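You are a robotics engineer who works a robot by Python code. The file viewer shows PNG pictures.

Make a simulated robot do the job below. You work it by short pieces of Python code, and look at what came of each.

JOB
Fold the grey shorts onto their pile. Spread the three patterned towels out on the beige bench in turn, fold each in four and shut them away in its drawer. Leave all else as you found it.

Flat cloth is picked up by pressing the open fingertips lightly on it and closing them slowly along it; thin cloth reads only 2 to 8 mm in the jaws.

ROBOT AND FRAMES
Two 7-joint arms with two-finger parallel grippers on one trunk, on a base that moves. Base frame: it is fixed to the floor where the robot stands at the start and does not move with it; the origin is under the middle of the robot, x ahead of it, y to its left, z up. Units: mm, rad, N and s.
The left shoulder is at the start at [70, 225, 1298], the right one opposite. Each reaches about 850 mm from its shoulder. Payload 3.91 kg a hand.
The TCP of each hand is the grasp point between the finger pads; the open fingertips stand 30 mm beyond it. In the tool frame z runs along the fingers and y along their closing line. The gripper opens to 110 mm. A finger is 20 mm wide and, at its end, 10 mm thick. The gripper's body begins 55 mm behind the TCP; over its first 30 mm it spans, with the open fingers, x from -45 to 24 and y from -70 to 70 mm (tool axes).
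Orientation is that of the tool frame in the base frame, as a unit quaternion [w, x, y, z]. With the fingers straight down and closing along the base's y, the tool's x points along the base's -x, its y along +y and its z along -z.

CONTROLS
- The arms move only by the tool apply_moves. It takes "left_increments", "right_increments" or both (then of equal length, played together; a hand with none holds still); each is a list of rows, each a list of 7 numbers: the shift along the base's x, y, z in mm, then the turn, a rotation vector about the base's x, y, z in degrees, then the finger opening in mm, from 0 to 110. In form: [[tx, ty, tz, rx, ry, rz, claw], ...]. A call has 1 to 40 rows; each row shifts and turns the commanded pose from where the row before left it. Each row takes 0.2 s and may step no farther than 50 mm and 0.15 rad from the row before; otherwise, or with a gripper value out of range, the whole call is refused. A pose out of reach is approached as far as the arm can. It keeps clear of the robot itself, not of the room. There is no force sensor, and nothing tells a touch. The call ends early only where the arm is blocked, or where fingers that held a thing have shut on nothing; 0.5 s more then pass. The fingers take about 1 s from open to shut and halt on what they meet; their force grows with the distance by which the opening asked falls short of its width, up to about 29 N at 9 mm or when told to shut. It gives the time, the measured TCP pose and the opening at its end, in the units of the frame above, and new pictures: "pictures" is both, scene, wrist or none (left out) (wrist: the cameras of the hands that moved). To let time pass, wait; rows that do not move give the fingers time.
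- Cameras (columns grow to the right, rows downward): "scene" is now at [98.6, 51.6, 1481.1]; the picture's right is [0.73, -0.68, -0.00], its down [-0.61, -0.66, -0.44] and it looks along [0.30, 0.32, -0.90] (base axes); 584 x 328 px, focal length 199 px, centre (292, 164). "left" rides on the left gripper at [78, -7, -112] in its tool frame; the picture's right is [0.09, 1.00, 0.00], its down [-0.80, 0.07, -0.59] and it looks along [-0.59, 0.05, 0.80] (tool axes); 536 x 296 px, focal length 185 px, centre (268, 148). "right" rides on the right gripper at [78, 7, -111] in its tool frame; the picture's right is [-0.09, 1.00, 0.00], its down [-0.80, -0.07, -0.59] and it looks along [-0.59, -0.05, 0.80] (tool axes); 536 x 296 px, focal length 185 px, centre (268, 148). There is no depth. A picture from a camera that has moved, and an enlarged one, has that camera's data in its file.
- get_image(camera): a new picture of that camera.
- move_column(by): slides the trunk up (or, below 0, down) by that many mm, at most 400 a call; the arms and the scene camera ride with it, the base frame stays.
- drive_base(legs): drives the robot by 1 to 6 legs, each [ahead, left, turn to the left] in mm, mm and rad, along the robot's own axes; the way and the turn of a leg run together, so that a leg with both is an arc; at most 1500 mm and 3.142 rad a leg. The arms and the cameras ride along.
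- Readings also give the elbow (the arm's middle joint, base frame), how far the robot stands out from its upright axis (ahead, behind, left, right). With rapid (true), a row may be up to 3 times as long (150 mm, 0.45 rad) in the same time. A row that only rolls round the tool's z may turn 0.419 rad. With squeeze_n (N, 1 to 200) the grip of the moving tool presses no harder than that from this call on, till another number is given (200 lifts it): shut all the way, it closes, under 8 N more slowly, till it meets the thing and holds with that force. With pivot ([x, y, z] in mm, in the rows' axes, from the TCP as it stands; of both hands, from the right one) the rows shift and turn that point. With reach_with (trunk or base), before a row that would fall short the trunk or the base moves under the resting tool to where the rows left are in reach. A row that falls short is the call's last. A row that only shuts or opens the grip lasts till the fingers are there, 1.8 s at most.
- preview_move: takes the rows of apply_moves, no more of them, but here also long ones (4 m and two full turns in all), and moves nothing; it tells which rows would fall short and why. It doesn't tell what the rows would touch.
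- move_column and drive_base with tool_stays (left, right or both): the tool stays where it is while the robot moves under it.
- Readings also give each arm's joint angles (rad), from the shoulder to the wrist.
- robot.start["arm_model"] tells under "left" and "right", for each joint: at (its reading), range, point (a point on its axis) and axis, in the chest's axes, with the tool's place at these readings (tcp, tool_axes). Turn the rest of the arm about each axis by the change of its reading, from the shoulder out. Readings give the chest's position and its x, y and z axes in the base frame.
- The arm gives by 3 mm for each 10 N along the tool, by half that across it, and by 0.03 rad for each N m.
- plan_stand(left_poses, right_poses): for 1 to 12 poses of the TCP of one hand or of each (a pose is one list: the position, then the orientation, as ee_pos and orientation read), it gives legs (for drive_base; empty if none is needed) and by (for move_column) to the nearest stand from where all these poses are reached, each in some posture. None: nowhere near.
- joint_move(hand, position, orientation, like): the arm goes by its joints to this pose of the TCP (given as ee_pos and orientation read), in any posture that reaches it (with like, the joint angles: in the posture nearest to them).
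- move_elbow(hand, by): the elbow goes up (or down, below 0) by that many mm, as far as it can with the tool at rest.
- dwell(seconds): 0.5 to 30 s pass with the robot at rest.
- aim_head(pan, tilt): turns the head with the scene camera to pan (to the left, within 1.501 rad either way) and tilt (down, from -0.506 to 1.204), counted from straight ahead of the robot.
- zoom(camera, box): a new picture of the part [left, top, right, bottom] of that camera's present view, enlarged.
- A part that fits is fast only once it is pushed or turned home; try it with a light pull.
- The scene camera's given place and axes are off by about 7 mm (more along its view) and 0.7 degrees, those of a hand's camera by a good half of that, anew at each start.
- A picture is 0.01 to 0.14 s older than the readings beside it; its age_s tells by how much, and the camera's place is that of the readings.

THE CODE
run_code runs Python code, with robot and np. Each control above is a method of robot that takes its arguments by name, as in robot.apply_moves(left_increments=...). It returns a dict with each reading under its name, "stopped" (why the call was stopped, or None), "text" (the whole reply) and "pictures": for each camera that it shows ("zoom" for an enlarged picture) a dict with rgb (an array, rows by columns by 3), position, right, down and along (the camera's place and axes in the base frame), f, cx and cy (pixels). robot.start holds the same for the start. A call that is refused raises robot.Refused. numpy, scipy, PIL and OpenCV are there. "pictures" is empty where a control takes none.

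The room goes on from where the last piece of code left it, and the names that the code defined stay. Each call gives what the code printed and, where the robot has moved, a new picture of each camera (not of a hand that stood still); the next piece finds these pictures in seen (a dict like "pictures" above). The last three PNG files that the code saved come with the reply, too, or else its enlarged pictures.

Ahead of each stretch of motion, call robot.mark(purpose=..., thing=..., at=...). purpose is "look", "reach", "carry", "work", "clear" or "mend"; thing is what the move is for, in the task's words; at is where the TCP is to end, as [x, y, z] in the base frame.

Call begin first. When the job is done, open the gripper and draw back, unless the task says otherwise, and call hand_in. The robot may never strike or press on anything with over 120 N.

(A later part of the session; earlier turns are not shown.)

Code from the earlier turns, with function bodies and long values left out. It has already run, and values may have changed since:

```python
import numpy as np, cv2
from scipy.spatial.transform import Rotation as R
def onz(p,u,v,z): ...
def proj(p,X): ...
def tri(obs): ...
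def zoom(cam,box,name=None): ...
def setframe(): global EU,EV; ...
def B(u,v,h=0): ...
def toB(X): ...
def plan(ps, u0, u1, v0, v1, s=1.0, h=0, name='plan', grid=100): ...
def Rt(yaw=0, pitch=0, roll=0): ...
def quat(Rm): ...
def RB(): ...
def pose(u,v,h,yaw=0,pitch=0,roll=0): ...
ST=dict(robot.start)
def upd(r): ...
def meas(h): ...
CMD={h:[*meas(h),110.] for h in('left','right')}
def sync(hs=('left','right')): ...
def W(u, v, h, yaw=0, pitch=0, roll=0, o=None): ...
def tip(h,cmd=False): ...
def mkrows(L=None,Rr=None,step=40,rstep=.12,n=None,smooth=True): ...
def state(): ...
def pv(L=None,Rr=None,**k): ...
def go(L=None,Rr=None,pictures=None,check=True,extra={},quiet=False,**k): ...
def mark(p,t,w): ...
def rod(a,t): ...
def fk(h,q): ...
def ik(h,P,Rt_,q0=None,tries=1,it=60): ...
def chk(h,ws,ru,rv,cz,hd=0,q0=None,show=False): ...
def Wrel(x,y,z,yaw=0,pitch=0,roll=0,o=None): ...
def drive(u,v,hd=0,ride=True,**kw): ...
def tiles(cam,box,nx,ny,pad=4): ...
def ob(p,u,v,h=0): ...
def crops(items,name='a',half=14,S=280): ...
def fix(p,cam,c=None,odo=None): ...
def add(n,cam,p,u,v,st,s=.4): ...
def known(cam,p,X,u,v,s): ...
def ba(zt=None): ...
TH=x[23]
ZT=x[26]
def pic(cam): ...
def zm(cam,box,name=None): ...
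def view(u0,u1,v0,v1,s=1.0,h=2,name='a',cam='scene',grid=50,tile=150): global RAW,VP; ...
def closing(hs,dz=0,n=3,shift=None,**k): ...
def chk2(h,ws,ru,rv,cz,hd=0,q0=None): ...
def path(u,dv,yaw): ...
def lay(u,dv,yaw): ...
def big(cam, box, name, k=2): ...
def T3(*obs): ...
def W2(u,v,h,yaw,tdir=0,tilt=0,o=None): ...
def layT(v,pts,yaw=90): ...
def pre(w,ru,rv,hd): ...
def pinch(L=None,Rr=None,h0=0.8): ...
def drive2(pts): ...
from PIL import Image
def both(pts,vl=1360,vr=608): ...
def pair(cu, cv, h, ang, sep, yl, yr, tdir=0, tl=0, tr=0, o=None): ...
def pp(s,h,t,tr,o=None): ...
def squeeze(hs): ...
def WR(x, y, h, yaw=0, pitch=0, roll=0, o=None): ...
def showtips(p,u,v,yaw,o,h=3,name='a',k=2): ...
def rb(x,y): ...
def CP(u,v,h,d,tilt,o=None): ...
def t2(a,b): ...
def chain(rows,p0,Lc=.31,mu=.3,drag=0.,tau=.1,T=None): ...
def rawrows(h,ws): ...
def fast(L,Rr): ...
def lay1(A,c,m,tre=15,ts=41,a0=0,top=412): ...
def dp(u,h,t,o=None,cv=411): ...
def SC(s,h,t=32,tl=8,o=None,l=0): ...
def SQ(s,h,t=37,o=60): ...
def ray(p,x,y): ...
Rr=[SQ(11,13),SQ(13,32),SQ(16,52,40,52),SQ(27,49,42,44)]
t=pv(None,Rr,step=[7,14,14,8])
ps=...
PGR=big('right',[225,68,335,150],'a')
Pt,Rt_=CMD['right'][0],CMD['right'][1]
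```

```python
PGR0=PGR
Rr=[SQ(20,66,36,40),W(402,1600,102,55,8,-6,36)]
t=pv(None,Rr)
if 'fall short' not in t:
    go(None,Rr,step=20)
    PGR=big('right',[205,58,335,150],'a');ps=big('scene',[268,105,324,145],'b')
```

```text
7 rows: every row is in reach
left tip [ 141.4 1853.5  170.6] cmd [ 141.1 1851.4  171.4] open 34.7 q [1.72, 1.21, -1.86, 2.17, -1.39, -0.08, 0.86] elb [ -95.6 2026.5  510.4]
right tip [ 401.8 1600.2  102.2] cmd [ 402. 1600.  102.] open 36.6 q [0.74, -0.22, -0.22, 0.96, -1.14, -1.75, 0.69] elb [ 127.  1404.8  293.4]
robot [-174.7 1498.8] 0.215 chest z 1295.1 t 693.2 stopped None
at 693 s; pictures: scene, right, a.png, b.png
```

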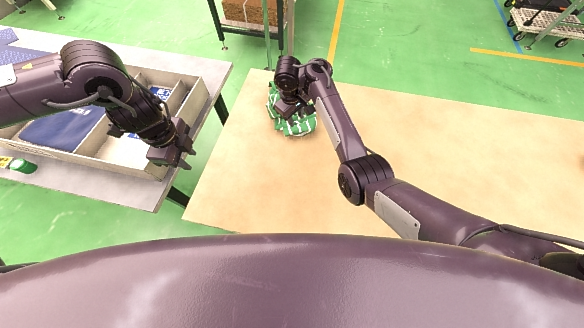

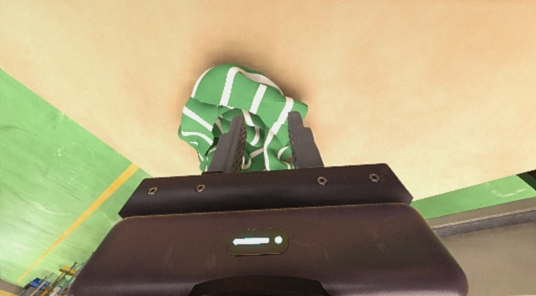

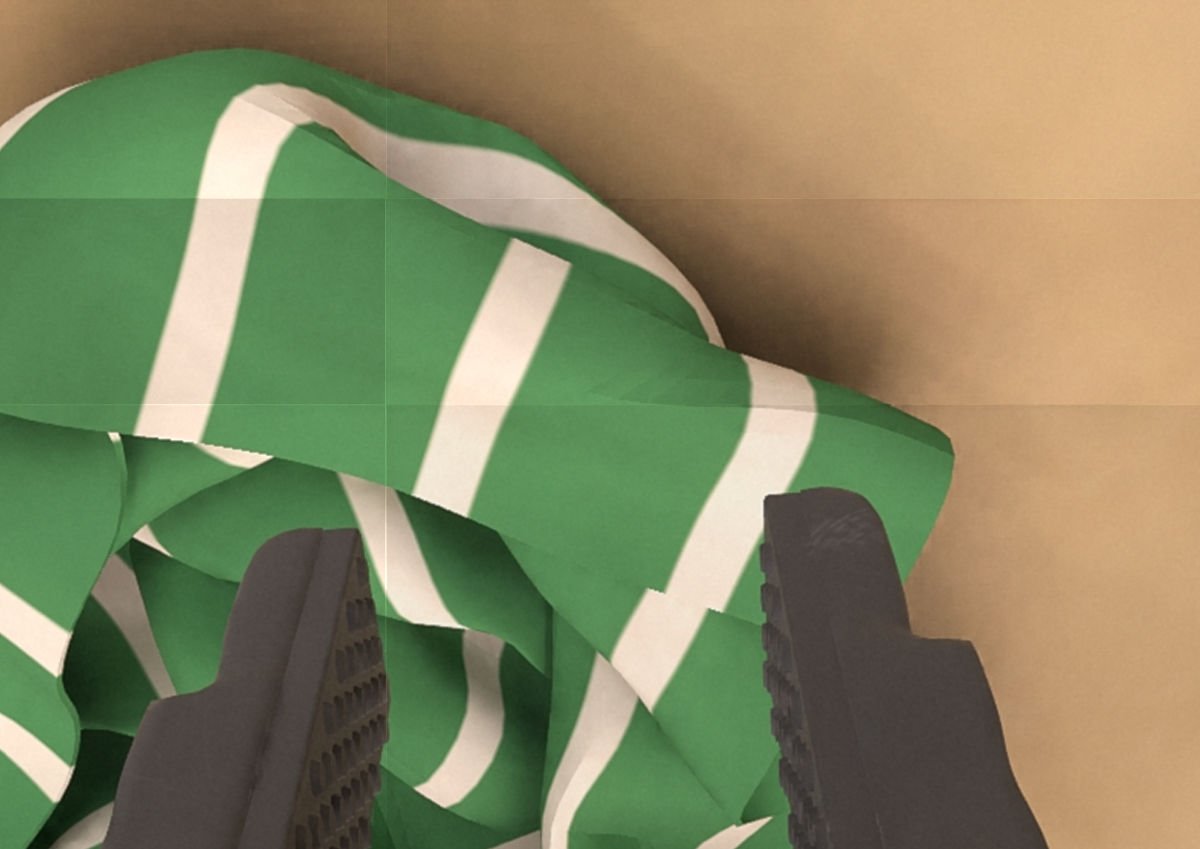

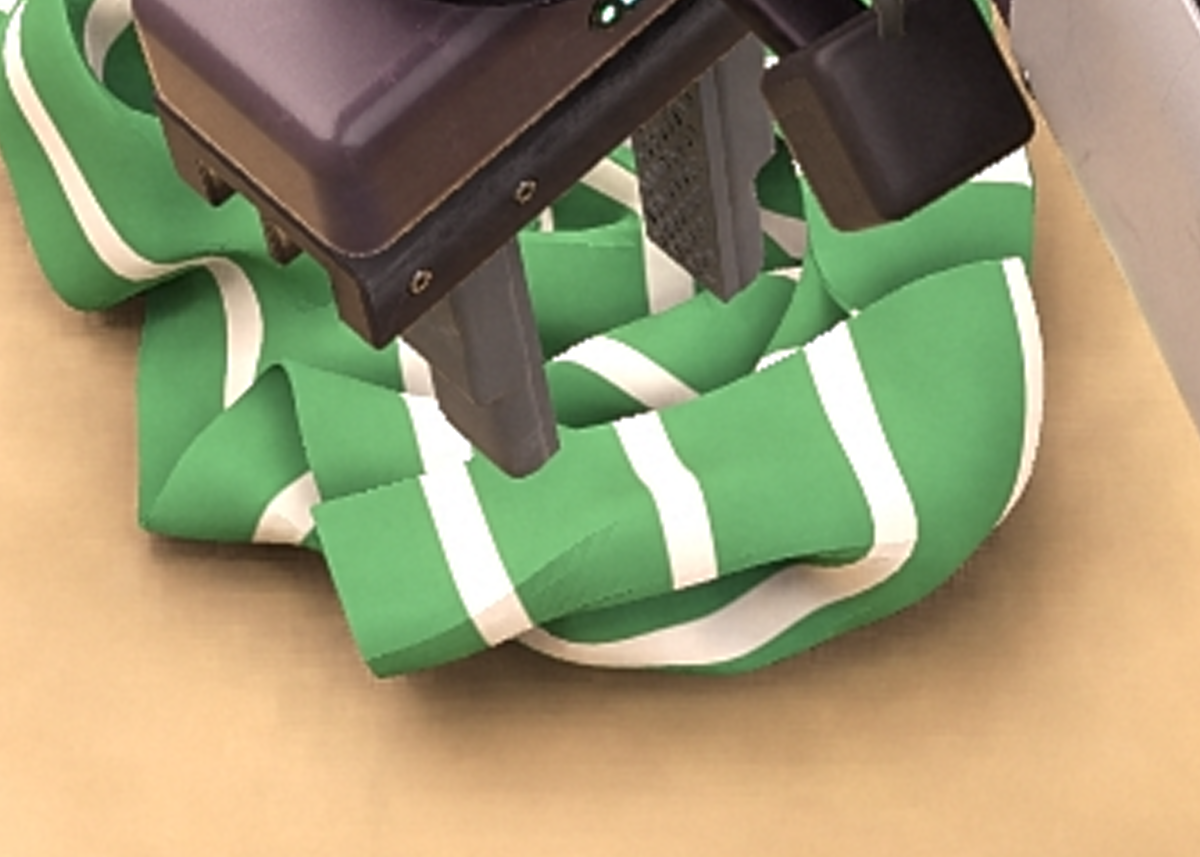

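```python
Rr=[SQ(-14,52,28,52),SQ(-7,14),SQ(8,10.5)]
t=pv(None,Rr+[SC(28,26,37,11,60,-1)],step=[30,16,8,8])
if 'fall short' not in t:
    mark('mend','green striped towel',Rr[-1]);go(None,Rr,step=[30,16,8],quiet=True)
    go(None,[SC(28,26,37,11,0,-1)],n=[5],smooth=False,quiet=True)
    upd(robot.apply_moves(right_increments=[[0,0,0,0,0,0,0]]));state()
    PGR=big('right',[205,68,335,160],'a')
```

```text
11 rows: every row is in reach
left tip [ 141.3 1853.7  170.5] cmd [ 141.1 1851.4  171.4] open 34.7 q [1.72, 1.21, -1.86, 2.17, -1.39, -0.08, 0.86] elb [ -95.6 2026.5  510.4]
right tip [ 410.8 1625.8   26.4] cmd [ 410.4 1625.1   26. ] open 2.0 q [0.88, -0.22, -1.13, 0.64, -0.52, -1.47, 1.1] elb [ 141.  1421.7  319.4]
robot [-174.7 1498.8] 0.215 chest z 1295.1 t 704.0 stopped None
at 704 s; pictures: scene, right, a.png
```

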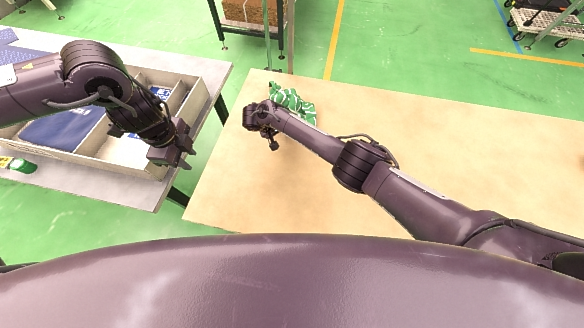

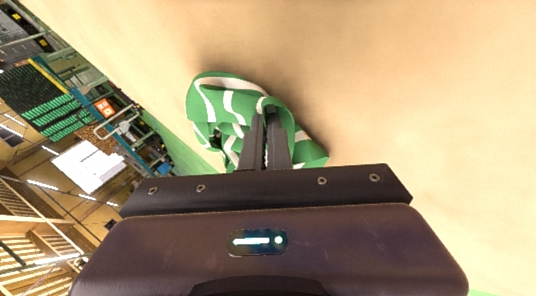

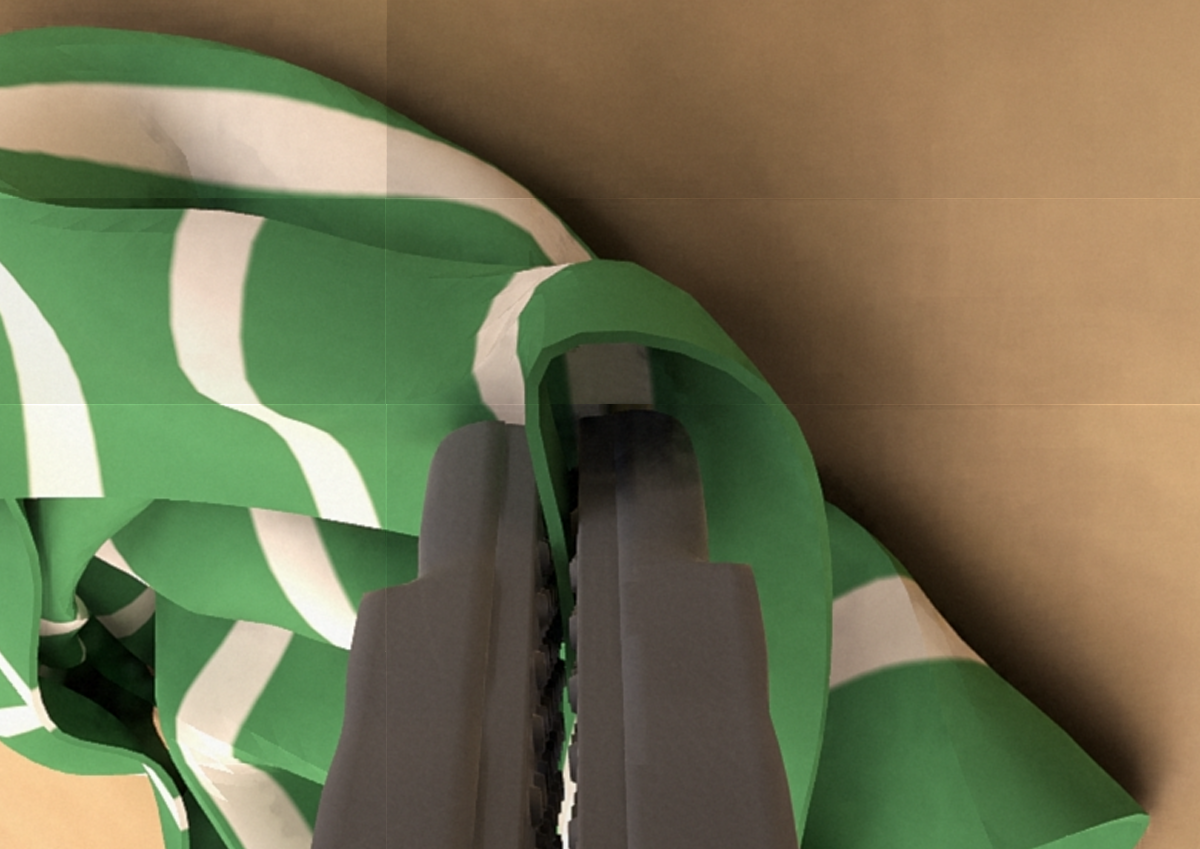

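```python
hd=12.3
a=rb(560,-40);b=rb(550,-90);c=rb(555,-110)
Rr=[W2(400,1622,90,42,-45,26),W2(a[0],a[1],260,95,hd-10,22),W2(b[0],b[1],560,185,hd-5,48),W2(c[0],c[1],835,270+hd-10,hd-10,76)]
a=rb(400,60)
L=[None,W2(*rb(400,200),160,-120,hd-25,20,40),W2(*rb(400,110),130,-155,hd-25,50,50),CP(a[0],a[1],110,hd-25,76,56)]
t=pv(L,Rr,step=46,rstep=.145)
```

```text
34 rows: right hand would fall short: row 6, 7, 8, 9, 10, 11, 12, 13, 14, 15, 16, 17, 18, 19, 20, 21, 22, 23, 24, 25, 26, 27, 28, 29, 30, 31, 32, 33, 34 (row 6: the arm would meet the robot's body; short by 26.0 mm and 0.14 rad; another posture of the arm reaches the last pose; with reach_with the robot looks for a place from which the rows are in reach)
at 704 s; pictures: scene
```

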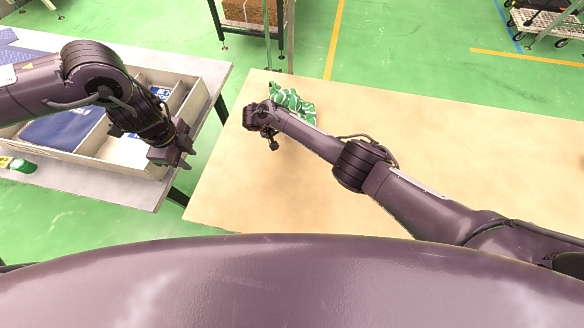

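```python
c=rb(555,-110);top=W2(c[0],c[1],835,270+hd-10,hd-10,76)
opts={
'right':[W2(408,1612,80,42,-45,28),W2(*rb(590,-110),230,80,hd-5,30),W2(*rb(570,-150),520,175,hd,55),top],
'pitch':[W2(412,1620,80,40,-30,32),W2(*rb(620,-40),220,70,hd,45),W2(*rb(590,-110),520,170,hd,65),top],
'late yaw':[W2(408,1612,80,38,-45,30),W2(*rb(600,-90),260,45,hd,35),W2(*rb(580,-130),540,140,hd,60),top],
'roll':[W2(408,1612,80,42,-30,22),W2(*rb(590,-90),220,70,hd+35,30),W2(*rb(570,-130),520,170,hd+15,55),top]}
for k,w in opts.items(): print(k,end=' ');pv(None,w,step=46,rstep=.145)
```

```text
right 32 rows: right hand would fall short: row 5, 6, 7, 8, 9, 10, 11, 12, 13, 14, 15, 16, 17, 18, 19, 20, 21, 22, 23, 24, 25, 26, 27, 28, 29, 30, 31, 32 (row 5: the arm would meet the robot's body; short by 33.0 mm and 0.122 rad; another posture of the arm reaches the last pose; with reach_with the robot looks for a place from which the rows are in reach)
pitch 34 rows: right hand would fall short: row 28, 29, 30, 31, 32, 33, 34 (row 28: joint 6, 7 at its end (1 is at the shoulder); short by 23.0 mm and 0.14 rad; another posture of the arm reaches the last pose; with reach_with the robot looks for a place from which the rows are in reach)
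late yaw 36 rows: right hand would fall short: row 7, 8, 9, 10, 11, 12, 13, 14, 15, 16, 17, 18, 19, 20, 21, 22, 23, 24, 25, 26, 27, 28, 29, 30, 31, 32, 33, 34, 35, 36 (row 7: the arm would meet the robot's body; short by 30.0 mm and 0.087 rad; another posture of the arm reaches the last pose; with reach_with the robot looks for a place from which the rows are in reach)
roll 36 rows: right hand would fall short: row 7, 24, 25, 26, 27, 28, 29, 30, 31, 32, 33, 34, 35, 36 (row 7: the arm would meet the robot's body; short by 12.0 mm and 0.052 rad; another posture of the arm reaches the last pose; with reach_with the robot looks for a place from which the rows are in reach)
at 704 s; pictures: scene
```

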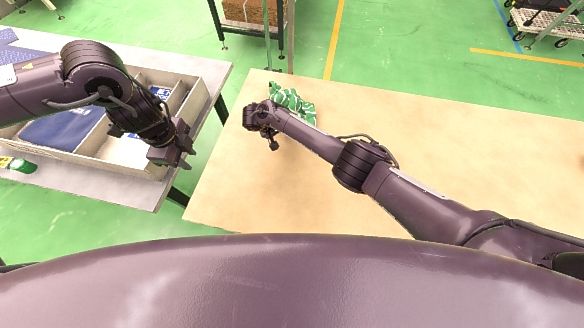

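```python
a=rb(400,90)
Rr=[W2(412,1620,80,40,-30,32),W2(*rb(620,-40),220,70,hd,45),W2(*rb(605,-70),340,105,hd,54)]
L=[W2(*rb(400,250),170,-105,hd-25,8,38),W2(*rb(400,170),145,-140,hd-25,40,46),CP(a[0],a[1],115,hd-25,72,56)]
t=pv(L,Rr,step=40,rstep=.14)
if 'fall short' not in t:
    mark('work','green striped towel',top);go(L,Rr,step=40,rstep=.14)
    PGR=big('right',[168,20,368,160],'a')
```

```text
17 rows: every row is in reach
left tip [ 197.  1672.5  114.5] cmd [ 197. 1672.  115.] open 56.8 q [0.74, 0.93, -2.15, 2.1, 1.18, -0.41, -2.5] elb [ -87.6 1983.7  346.4]
right tip [ 431.7 1560.1  340.1] cmd [ 431.4 1559.3  340. ] open 1.9 q [0.64, 0.07, -0.33, 1.89, -1.34, -1.6, 0.06] elb [ 128.8 1319.3  267.4]
robot [-174.7 1498.8] 0.215 chest z 1294.9 t 708.6 stopped None
at 709 s; pictures: scene, right, left, a.png
```

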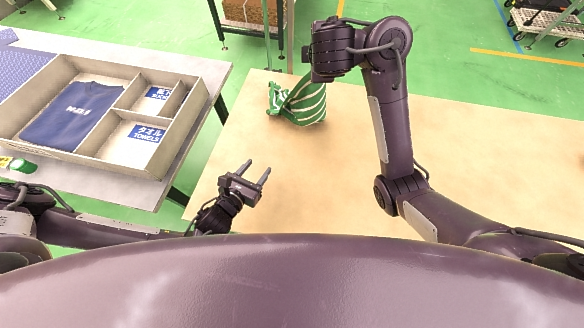

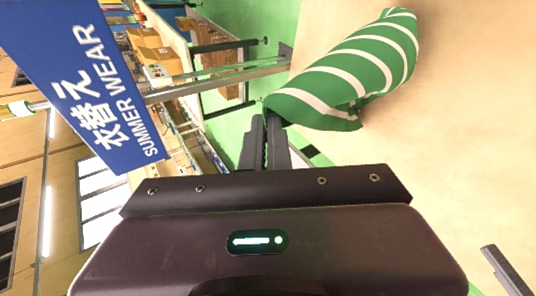

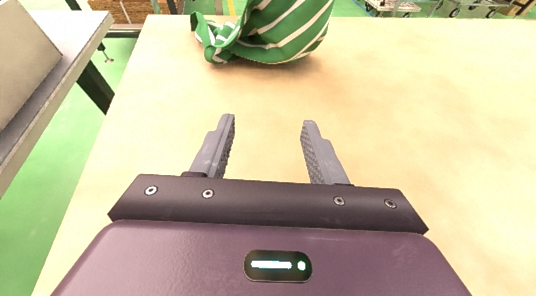

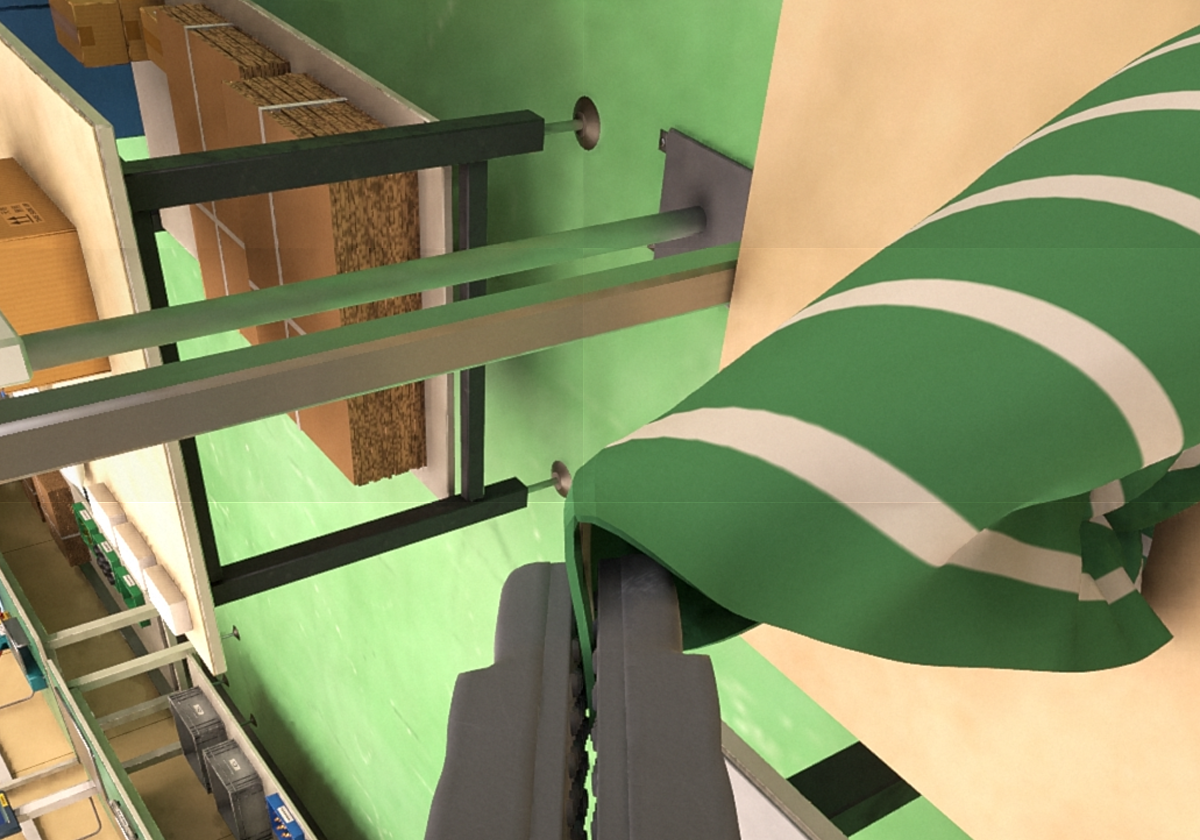

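```python
def jm(h,w,like):
    qq=R.from_matrix(w[1]).as_quat()
    r=upd(robot.joint_move(hand=h,position=[float(a) for a in w[0]],orientation=[float(qq[3]),float(qq[0]),float(qq[1]),float(qq[2])],like=like));o=CMD[h][2];sync([h]);CMD[h][2]=o;state();return r
print(chk2('right',[top],-174.7,1498.8,1295,.215,q0=np.array([2.85,0.2,-1.95,1.3,-1.35,0,-1.9])))
r=jm('right',top,[2.85,0.2,-1.95,1.3,-1.35,0,-1.9])
pb=big('scene',[250,0,450,190],'a');pl=big('left',[128,0,448,140],'b')
```

```text
[(0, [2.9, 0.3, -1.8, 1.3, -1.4, -0.0, -2.1])]
Traceback (most recent call last):
  File "code200", line 5, in <module>
    r=jm('right',top,[2.85,0.2,-1.95,1.3,-1.35,0,-1.9])
  File "code200", line 3, in jm
    r=upd(robot.joint_move(hand=h,position=[float(a) for a in w[0]],orientation=[float(qq[3]),float(qq[0]),float(qq[1]),float(qq[2])],like=like));o=CMD[h][2];sync([h]);CMD[h][2]=o;state();return r
          ~~~~~~~~~~~~~~~~^^^^^^^^^^^^^^^^^^^^^^^^^^^^^^^^^^^^^^^^^^^^^^^^^^^^^^^^^^^^^^^^^^^^^^^^^^^^^^^^^^^^^^^^^^^^^^^^^^^^^^^^^^^^^^^^^^^^^^
Refused: it found no way there; nothing moved
at 709 s; pictures: scene
```

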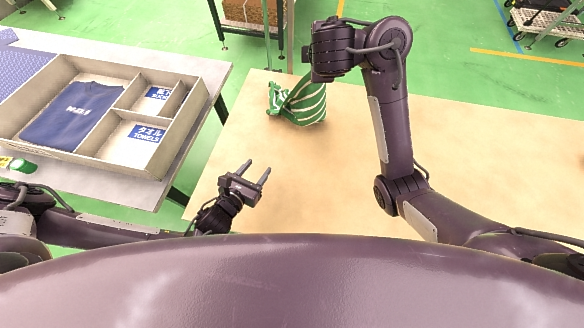

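```python
for nm,(x,y,h,yw,pt) in(('a',(570,-120,835,255,90)),('b',(580,-160,835,250,85)),('c',(600,-120,835,240,88)),('d',(560,-200,835,255,80))):
    w=[W2(*rb(590,(y-70)/2),590,(105+yw+hd)/2,hd,72),W2(*rb(x,y),h,yw+hd,hd,pt),W2(*rb(540,-300),700,yw+hd,hd,70),W2(*rb(520,-376),440,255+hd,hd,50)]
    print(nm,end=' ');pv(None,w,step=46,rstep=.145)
```

```text
a 33 rows: right hand would fall short: row 20, 21, 22, 23, 24, 25, 26, 27, 28, 29, 30, 31, 32, 33 (row 20: joint 5, 7 at its end (1 is at the shoulder); short by 5.0 mm and 0.105 rad; another posture of the arm reaches the last pose; with reach_with the robot looks for a place from which the rows are in reach)
b 32 rows: right hand would fall short: row 20, 21, 22, 23, 24, 25, 26, 27, 28, 29, 30, 31, 32 (row 20: joint 5, 7 at its end (1 is at the shoulder); short by 9.0 mm and 0.14 rad; another posture of the arm reaches the last pose; with reach_with the robot looks for a place from which the rows are in reach)
c 34 rows: right hand would fall short: row 23, 24, 25, 26, 27, 28, 29, 30, 31, 32, 33, 34 (row 23: joint 5, 7 at its end (1 is at the shoulder); short by 35.0 mm and 0.052 rad; another posture of the arm reaches the last pose; with reach_with the robot looks for a place from which the rows are in reach)
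d 32 rows: right hand would fall short: row 17, 18, 19, 20, 21, 22, 23, 24, 25, 26, 27, 28, 29, 30, 31, 32 (row 17: joint 6, 7 at its end (1 is at the shoulder); short by 26.0 mm and 0.14 rad; another posture of the arm reaches the last pose; with reach_with the robot looks for a place from which the rows are in reach)
at 709 s; pictures: scene
```

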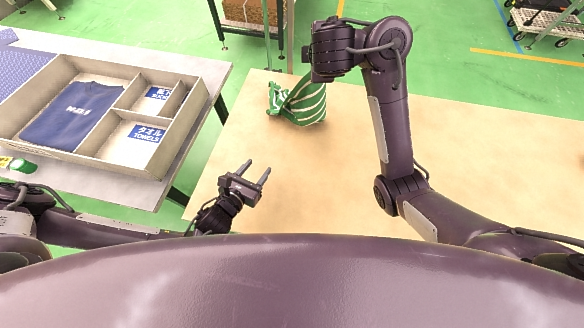

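```python
r=upd(robot.move_elbow(hand='right',by=260));state();print(r['text'][:200] if r['stopped'] else '')
c=rb(555,-110);top=W2(c[0],c[1],835,265+hd-10,hd-10,76)
w=[W2(*rb(570,-90),590,190,hd-5,62),top]
t=pv(None,w+[W2(*rb(540,-300),700,258+hd,hd,68),W2(*rb(520,-376),440,255+hd,hd,50)],step=46,rstep=.145)
```

```text
left tip [ 197.2 1672.3  114.7] cmd [ 197. 1672.  115.] open 56.8 q [0.74, 0.93, -2.15, 2.1, 1.18, -0.41, -2.5] elb [ -86.6 1983.4  347.4]
right tip [ 431.6 1559.9  340.2] cmd [ 431.4 1559.3  340. ] open 1.9 q [0.7, 0.3, -0.89, 1.95, 0.93, -1.56, -1.62] elb [ 144.6 1262.9  283.4]
robot [-174.7 1498.8] 0.215 chest z 1295.6 t 711.6 stopped None

35 rows: right hand would fall short: row 12, 13, 14, 15, 16, 17, 18, 20, 22, 24, 26, 27, 28, 29, 30, 31, 32, 33, 34, 35 (row 12: joint 6 at its end (1 is at the shoulder); short by 10.0 mm and 0.052 rad; another posture of the arm reaches the last pose; with reach_with the robot looks for a place from which the rows are in reach)
at 712 s; pictures: scene
```

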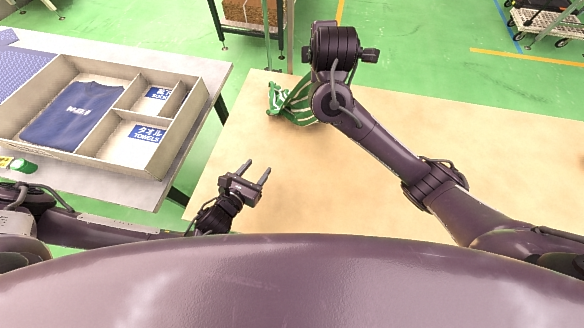

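```python
qn=np.array(ST['right_joint angles']);Rc=R.from_euler('z',TH+.215).as_matrix();cc=B(-174.7,1498.8,0)+Rc@np.array([4,2,0]);cc[2]=1295.6
def cand(x,y,h,yw,pt,q0):
    w=W2(*rb(x,y),h,yw+hd,hd,pt);e_,q=ik('right',Rc.T@(w[0]-cc),Rc.T@w[1],np.array(q0),it=60)
    Ps=[fk('right',qn+(q-qn)*t) for t in np.linspace(0,1,21)];P=np.array([p[0] for p in Ps]);d=(P[-1]-P[0]);d/=np.linalg.norm(d)
    dev=max(np.linalg.norm((p-P[0])-((p-P[0])@d)*d) for p in P)
    print((x,y,h,yw,pt),'err',round(e_),np.round(q,2),'dev',round(dev),'sink',round(min(P[0,2],P[-1,2])-P[:,2].min()),'mid',np.round(P[10]),np.round(Ps[10][1][:,2],1));return w,q
for a in((555,-110,835,255,76),(570,-150,700,240,65),(590,-150,550,220,60),(590,-120,450,200,55),(600,-100,400,180,55),(600,-200,500,240,60),(620,-200,600,250,75),(640,-250,835,255,85)):
    cand(*a,[2.3,.5,-1.8,1.6,-1.2,0,-1.5])
```

```text
(555, -110, 835, 255, 76) err 0 [ 2.8  0.4 -1.7  1.4 -1.4 -0.1 -1.9] dev 211 sink 0 mid [609.  98. 193.] [0.9 0.4 0.2]
(570, -150, 700, 240, 65) err 0 [ 2.6  0.6 -1.7  1.7 -1.4 -0.1 -1.6] dev 223 sink 0 mid [584.  89. 147.] [0.8 0.5 0.2]
(590, -150, 550, 220, 60) err 0 [ 2.4  0.8 -1.8  2.  -1.3 -0.3 -1.1] dev 218 sink 0 mid [568.  77.  81.] [0.9 0.5 0.1]
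(590, -120, 450, 200, 55) err 0 [ 2.2  0.7 -1.8  2.  -1.3 -0.4 -0.6] dev 224 sink 0 mid [553.  97.  30.] [ 0.9  0.5 -0. ]
(600, -100, 400, 180, 55) err 0 [ 2.1  0.6 -1.8  2.  -1.2 -0.5 -0.2] dev 213 sink 0 mid [556.  98.  -3.] [ 0.9  0.4 -0.1]
(600, -200, 500, 240, 60) err 0 [ 2.2  0.9 -1.6  2.  -1.3 -0.4 -1.6] dev 190 sink 0 mid [592.  17.  52.] [0.9 0.3 0. ]
(620, -200, 600, 250, 75) err 0 [ 2.1  1.  -1.5  2.  -1.2 -0.6 -1.9] dev 156 sink 0 mid [608. -16.  86.] [1.  0.2 0.1]
(640, -250, 835, 255, 85) err 0 [ 2.4  0.8 -1.4  1.4 -1.2 -0.4 -2.4] dev 160 sink 0 mid [675. -44. 174.] [1.  0.1 0.2]
at 712 s; pictures: none, as the robot has not moved
```

```python
for a in((570,-140,835,255,84),(580,-170,835,255,86),(570,-200,835,255,86)): w,q=cand(*a,[2.3,.5,-1.6,1.6,-1.2,-.3,-1.9])
done=False
for a in((570,-140,835,255,84),(580,-170,835,255,86),(570,-200,835,255,86),(640,-250,835,255,85)):
    w,q=cand(*a,[2.3,.5,-1.6,1.6,-1.2,-.3,-1.9])
    try:
        mark('work','green striped towel',w);jm('right',w,[float(x) for x in q]);done=True;break
    except robot.Refused as ex: print(ex)
if done: pb=big('scene',[250,0,470,190],'a');pl=big('left',[168,0,528,140],'b')
```

```text
(570, -140, 835, 255, 84) err 0 [ 2.6  0.6 -1.5  1.5 -1.4 -0.3 -2. ] dev 181 sink 0 mid [615.  48. 193.] [0.9 0.3 0.2]
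(580, -170, 835, 255, 86) err 0 [ 2.5  0.7 -1.5  1.6 -1.3 -0.4 -2.1] dev 171 sink 0 mid [625.  18. 191.] [0.9 0.3 0.2]
(570, -200, 835, 255, 86) err 0 [ 2.5  0.8 -1.4  1.6 -1.3 -0.4 -2.1] dev 174 sink 0 mid [625.  -1. 197.] [0.9 0.3 0.2]
(570, -140, 835, 255, 84) err 0 [ 2.6  0.6 -1.5  1.5 -1.4 -0.3 -2. ] dev 181 sink 0 mid [615.  48. 193.] [0.9 0.3 0.2]
it found no way there; nothing moved
(580, -170, 835, 255, 86) err 0 [ 2.5  0.7 -1.5  1.6 -1.3 -0.4 -2.1] dev 171 sink 0 mid [625.  18. 191.] [0.9 0.3 0.2]
it found no way there; nothing moved
(570, -200, 835, 255, 86) err 0 [ 2.5  0.8 -1.4  1.6 -1.3 -0.4 -2.1] dev 174 sink 0 mid [625.  -1. 197.] [0.9 0.3 0.2]
it found no way there; nothing moved
(640, -250, 835, 255, 85) err 0 [ 2.4  0.8 -1.4  1.4 -1.2 -0.4 -2.4] dev 160 sink 0 mid [675. -44. 174.] [1.  0.1 0.2]
it found no way there; nothing moved
at 712 s; pictures: scene
```

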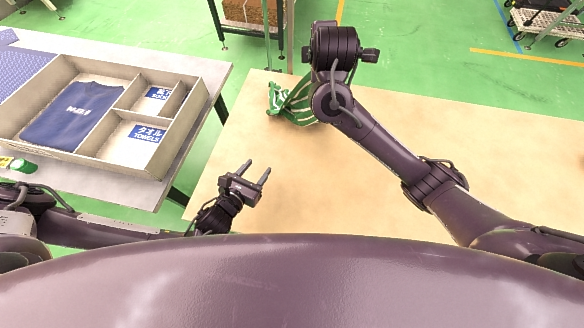

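```python
def WQ(x,y,h,yw,pt,td=0): return W2(*rb(x,y),h,yw+hd+td,hd+td,pt)
endp=[WQ(540,-300,700,255,68),WQ(520,-376,440,255,50)]
opts={'a':[WQ(610,-100,520,110,90),WQ(590,-120,760,190,88),WQ(560,-120,835,255,78)],
'b':[WQ(610,-60,480,105,85,25),WQ(590,-80,700,180,80,25),WQ(560,-110,835,255,78,5)],
'c':[WQ(620,-60,480,105,80,35),WQ(600,-80,680,170,70,40),WQ(560,-110,835,255,76,10)],
'd':[WQ(660,-100,480,105,80,10),WQ(660,-100,720,180,80,10),WQ(560,-110,835,255,78,0)]}
for k,w in opts.items(): print(k,end=' ');pv(None,w,step=48,rstep=.145)
```

```text
a 23 rows: every row is in reach
b 25 rows: every row is in reach
c 25 rows: every row is in reach
d 23 rows: every row is in reach
at 712 s; pictures: scene
```

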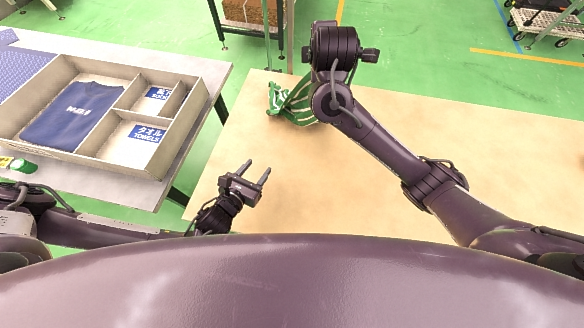

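```python
ok=None
for k in 'abcd':
    print(k,end=' ');t=pv(None,opts[k]+endp,step=48,rstep=.145)
    if 'fall short' not in t and ok is None: ok=k
if ok:
    mark('work','green striped towel',opts[ok][-1]);go(None,opts[ok],step=48,rstep=.145)
    pb=big('scene',[250,0,470,190],'a');pl=big('left',[168,0,528,140],'b')
```

```text
a 36 rows: every row is in reach
b 39 rows: every row is in reach
c 39 rows: every row is in reach
d 37 rows: every row is in reach
left tip [ 197.1 1672.   114.8] cmd [ 197. 1672.  115.] open 56.8 q [0.74, 0.93, -2.15, 2.1, 1.17, -0.41, -2.5] elb [ -86.6 1983.4  347.4]
right tip [ 397.7 1501.9  834.8] cmd [ 398.  1500.9  835. ] open 1.9 q [2.72, 0.48, -1.64, 1.42, -1.38, -0.16, -1.94] elb [  72.  1199.1  747.4]
robot [-174.7 1498.8] 0.215 chest z 1295.2 t 719.6 stopped None
at 725 s; pictures: scene, right, a.png, b.png
```

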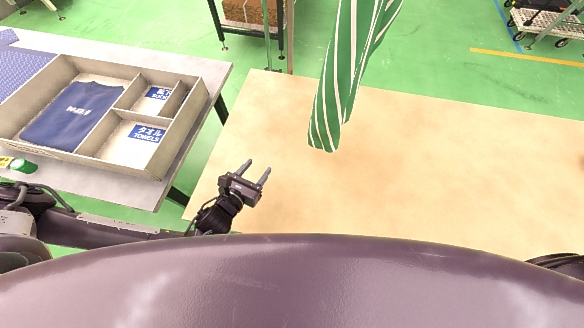

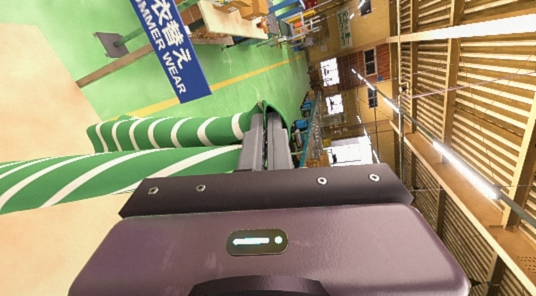

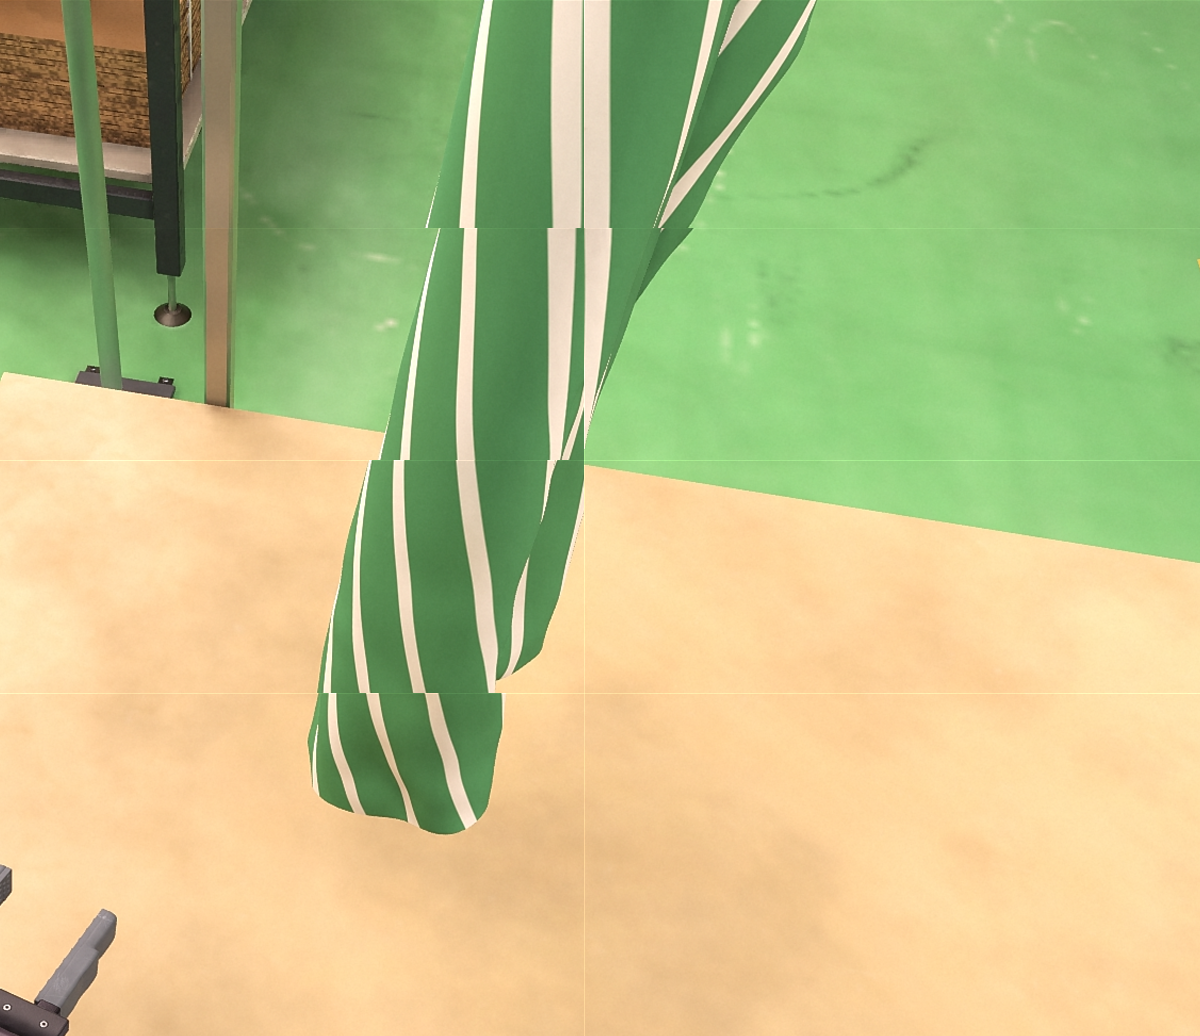

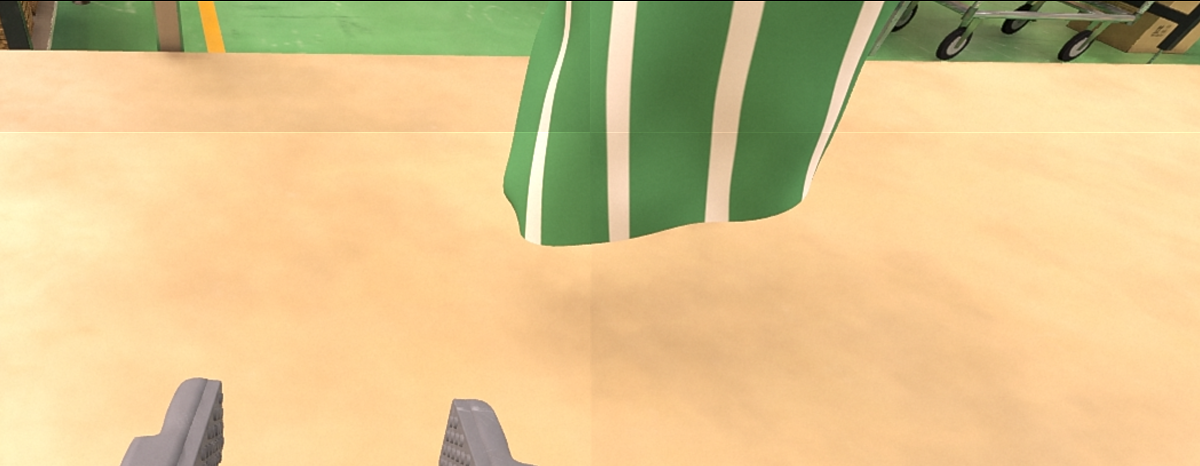

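```python
upd(robot.dwell(seconds=3))
pb=zm('scene',[220,0,500,170]);pl=zm('left',[228,0,488,140]);pr=pic('right')
for p_,n_ in((pb,'a'),(pl,'b'),(pr,'c')): Image.fromarray(cv2.resize(p_['rgb'],None,fx=2,fy=2,interpolation=cv2.INTER_CUBIC)).save(n_+'.png')
```

```text
at 728 s; pictures: scene, a.png, b.png, c.png
```

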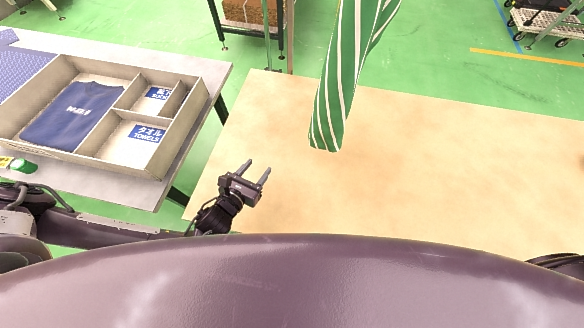

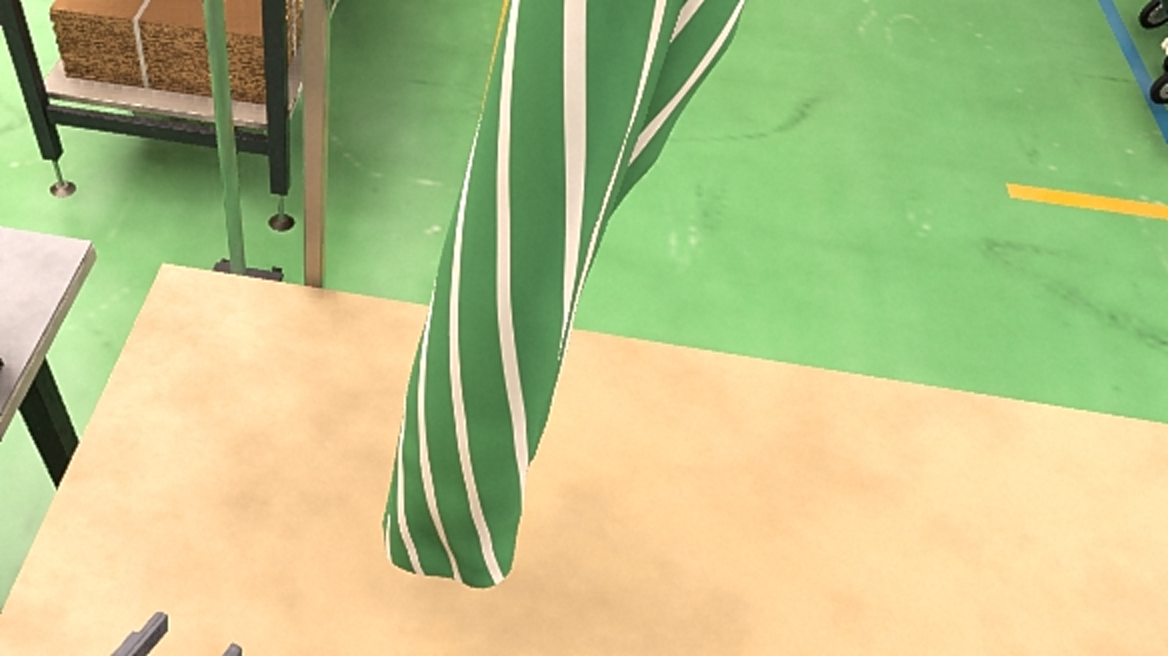

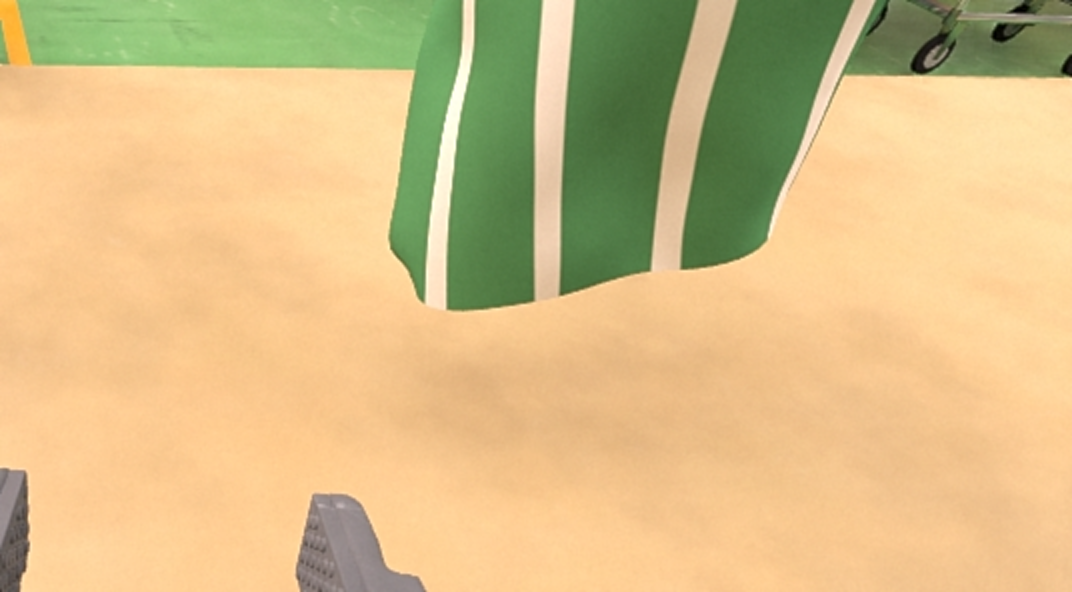

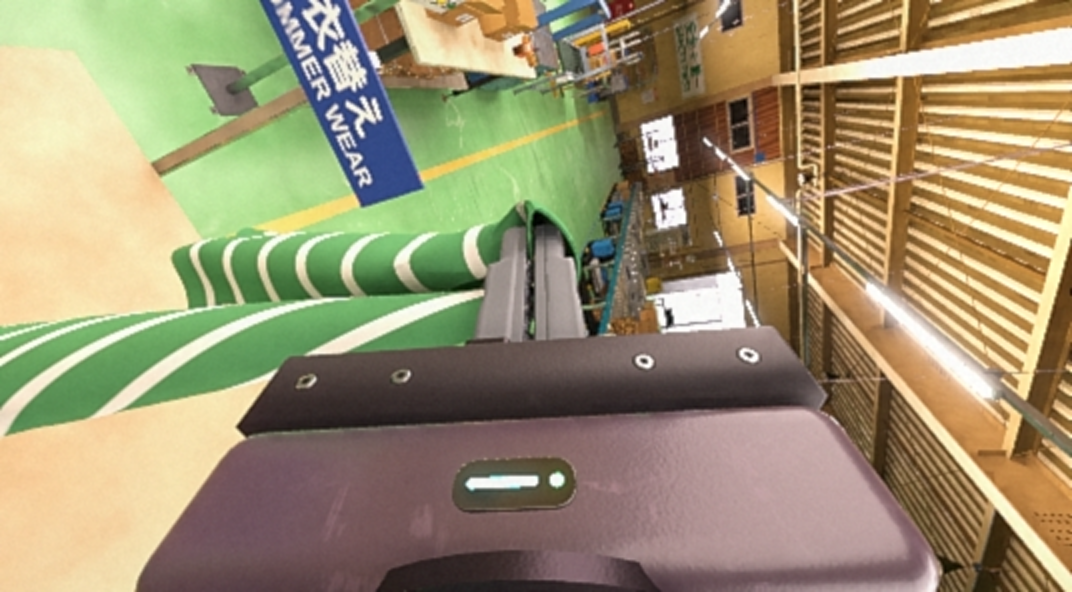

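```python
PGR=big('right',[200,85,330,180],'a');big('right',[0,95,270,225],'b');
```

```text
at 728 s; pictures: a.png, b.png
```

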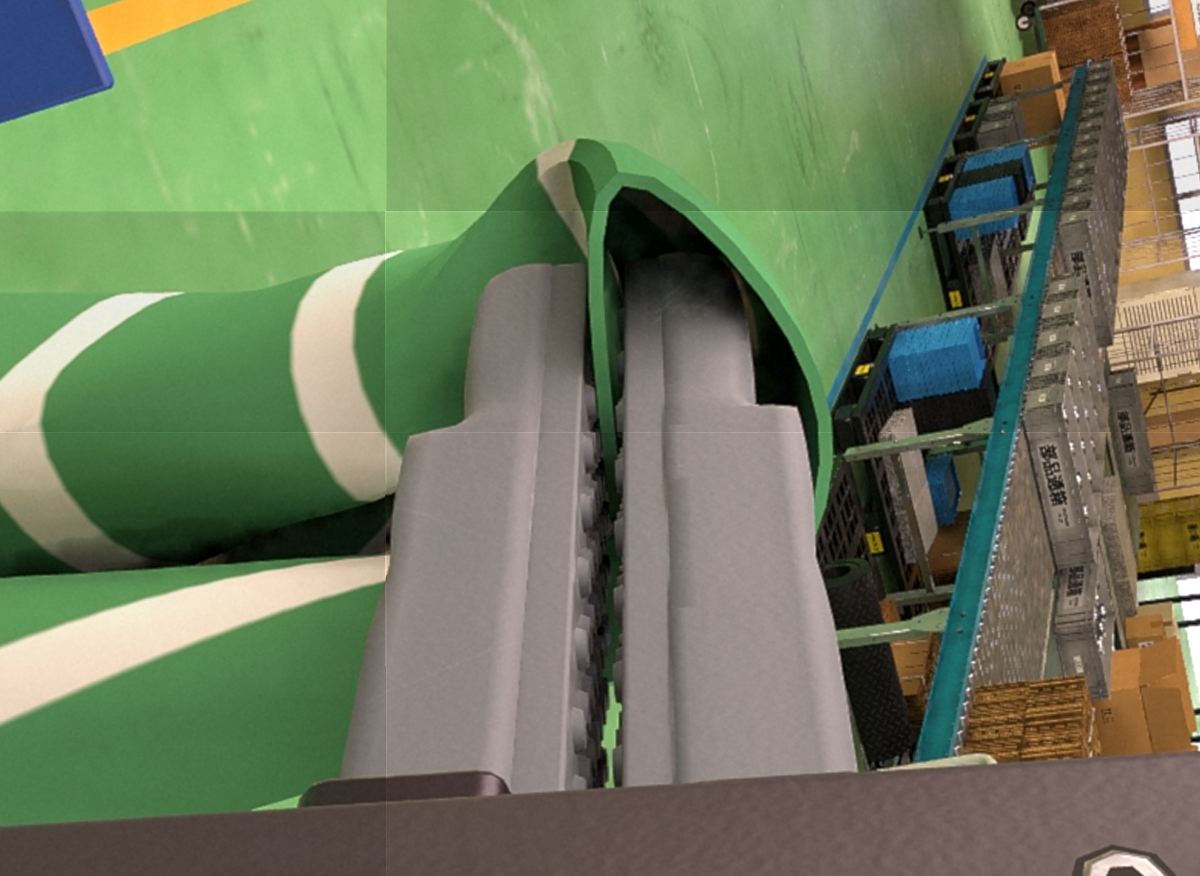

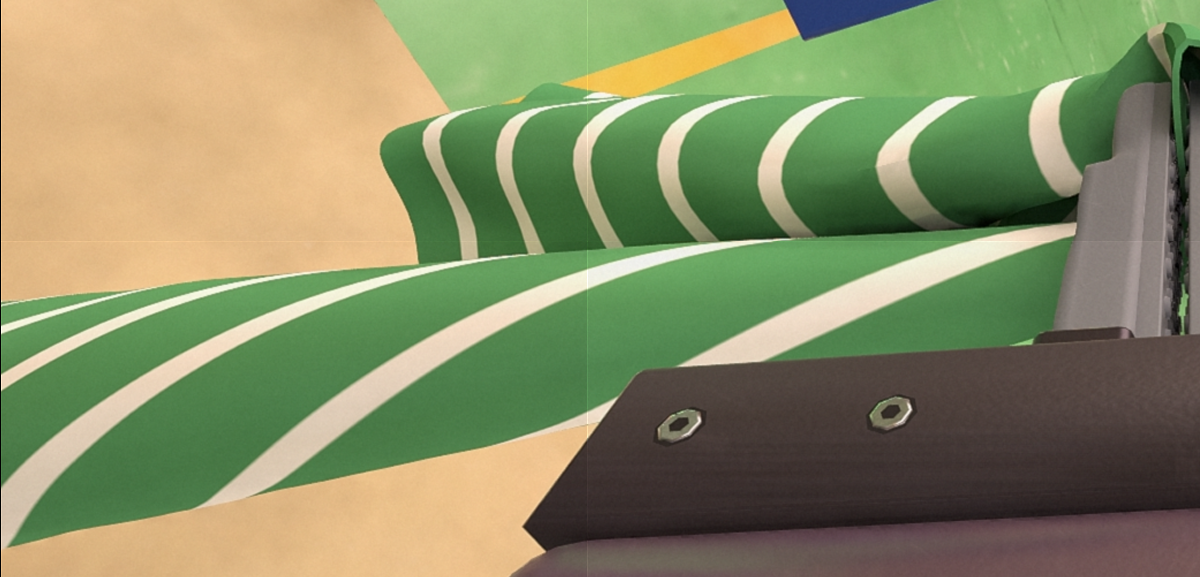

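```python
w=[WQ(560,-120,835,170,78),WQ(560,-120,835,85,78),WQ(560,-115,840,5,80)]
pv(None,w[:0]+[WQ(560,-120,835,250,78)],rstep=.145)
def roll_rows(h,deg,n):
    z=CMD[h][1][:,2];return [[0,0,0,*[float(a) for a in z*deg/n],float(CMD[h][2])]]*n
# tool z points away from the yaw axis, so a positive roll about it lowers the yaw
rows=roll_rows('right',250,14)
Rn=R.from_rotvec(CMD['right'][1][:,2]*np.radians(250)).as_matrix()@CMD['right'][1]
print(np.round(np.degrees(R.from_matrix(Rn@WQ(560,-120,835,5,78)[1].T).as_rotvec()),1))
keep=list(CMD['right']);CMD['right'][1]=Rn
r2,_=mkrows(None,[WQ(540,-300,700,-25,68),WQ(520,-376,440,-50,50)],step=48,rstep=.145);CMD['right']=keep
print(robot.preview_move(right_increments=rows+r2['right_increments'])['text'])
```

```text
1 rows: every row is in reach
[0. 0. 0.]
every row is in reach
at 728 s; pictures: scene
```

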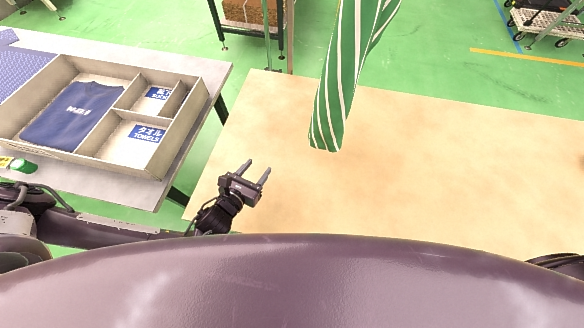

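```python
mark('mend','green striped towel',WQ(560,-120,835,5,78))
upd(robot.apply_moves(right_increments=rows));CMD['right'][1]=Rn;state()
upd(robot.dwell(seconds=2))
pb=zm('scene',[220,0,500,170]);pl=zm('left',[228,0,488,140]);pr=pic('right')
for p_,n_ in((pb,'a'),(pl,'b'),(pr,'c')): Image.fromarray(cv2.resize(p_['rgb'],None,fx=2,fy=2,interpolation=cv2.INTER_CUBIC)).save(n_+'.png')
```

```text
left tip [ 197.  1672.   114.9] cmd [ 197. 1672.  115.] open 56.8 q [0.74, 0.93, -2.15, 2.1, 1.17, -0.41, -2.5] elb [ -86.6 1983.4  347.4]
right tip [ 397.5 1502.1  835.1] cmd [ 398.  1500.9  835. ] open 1.9 q [2.68, 0.48, -1.58, 1.42, -1.41, -0.2, 2.4] elb [  80.4 1200.7  743.4]
robot [-174.7 1498.8] 0.215 chest z 1295.3 t 731.3 stopped None
at 736 s; pictures: scene, right, a.png, b.png, c.png
```

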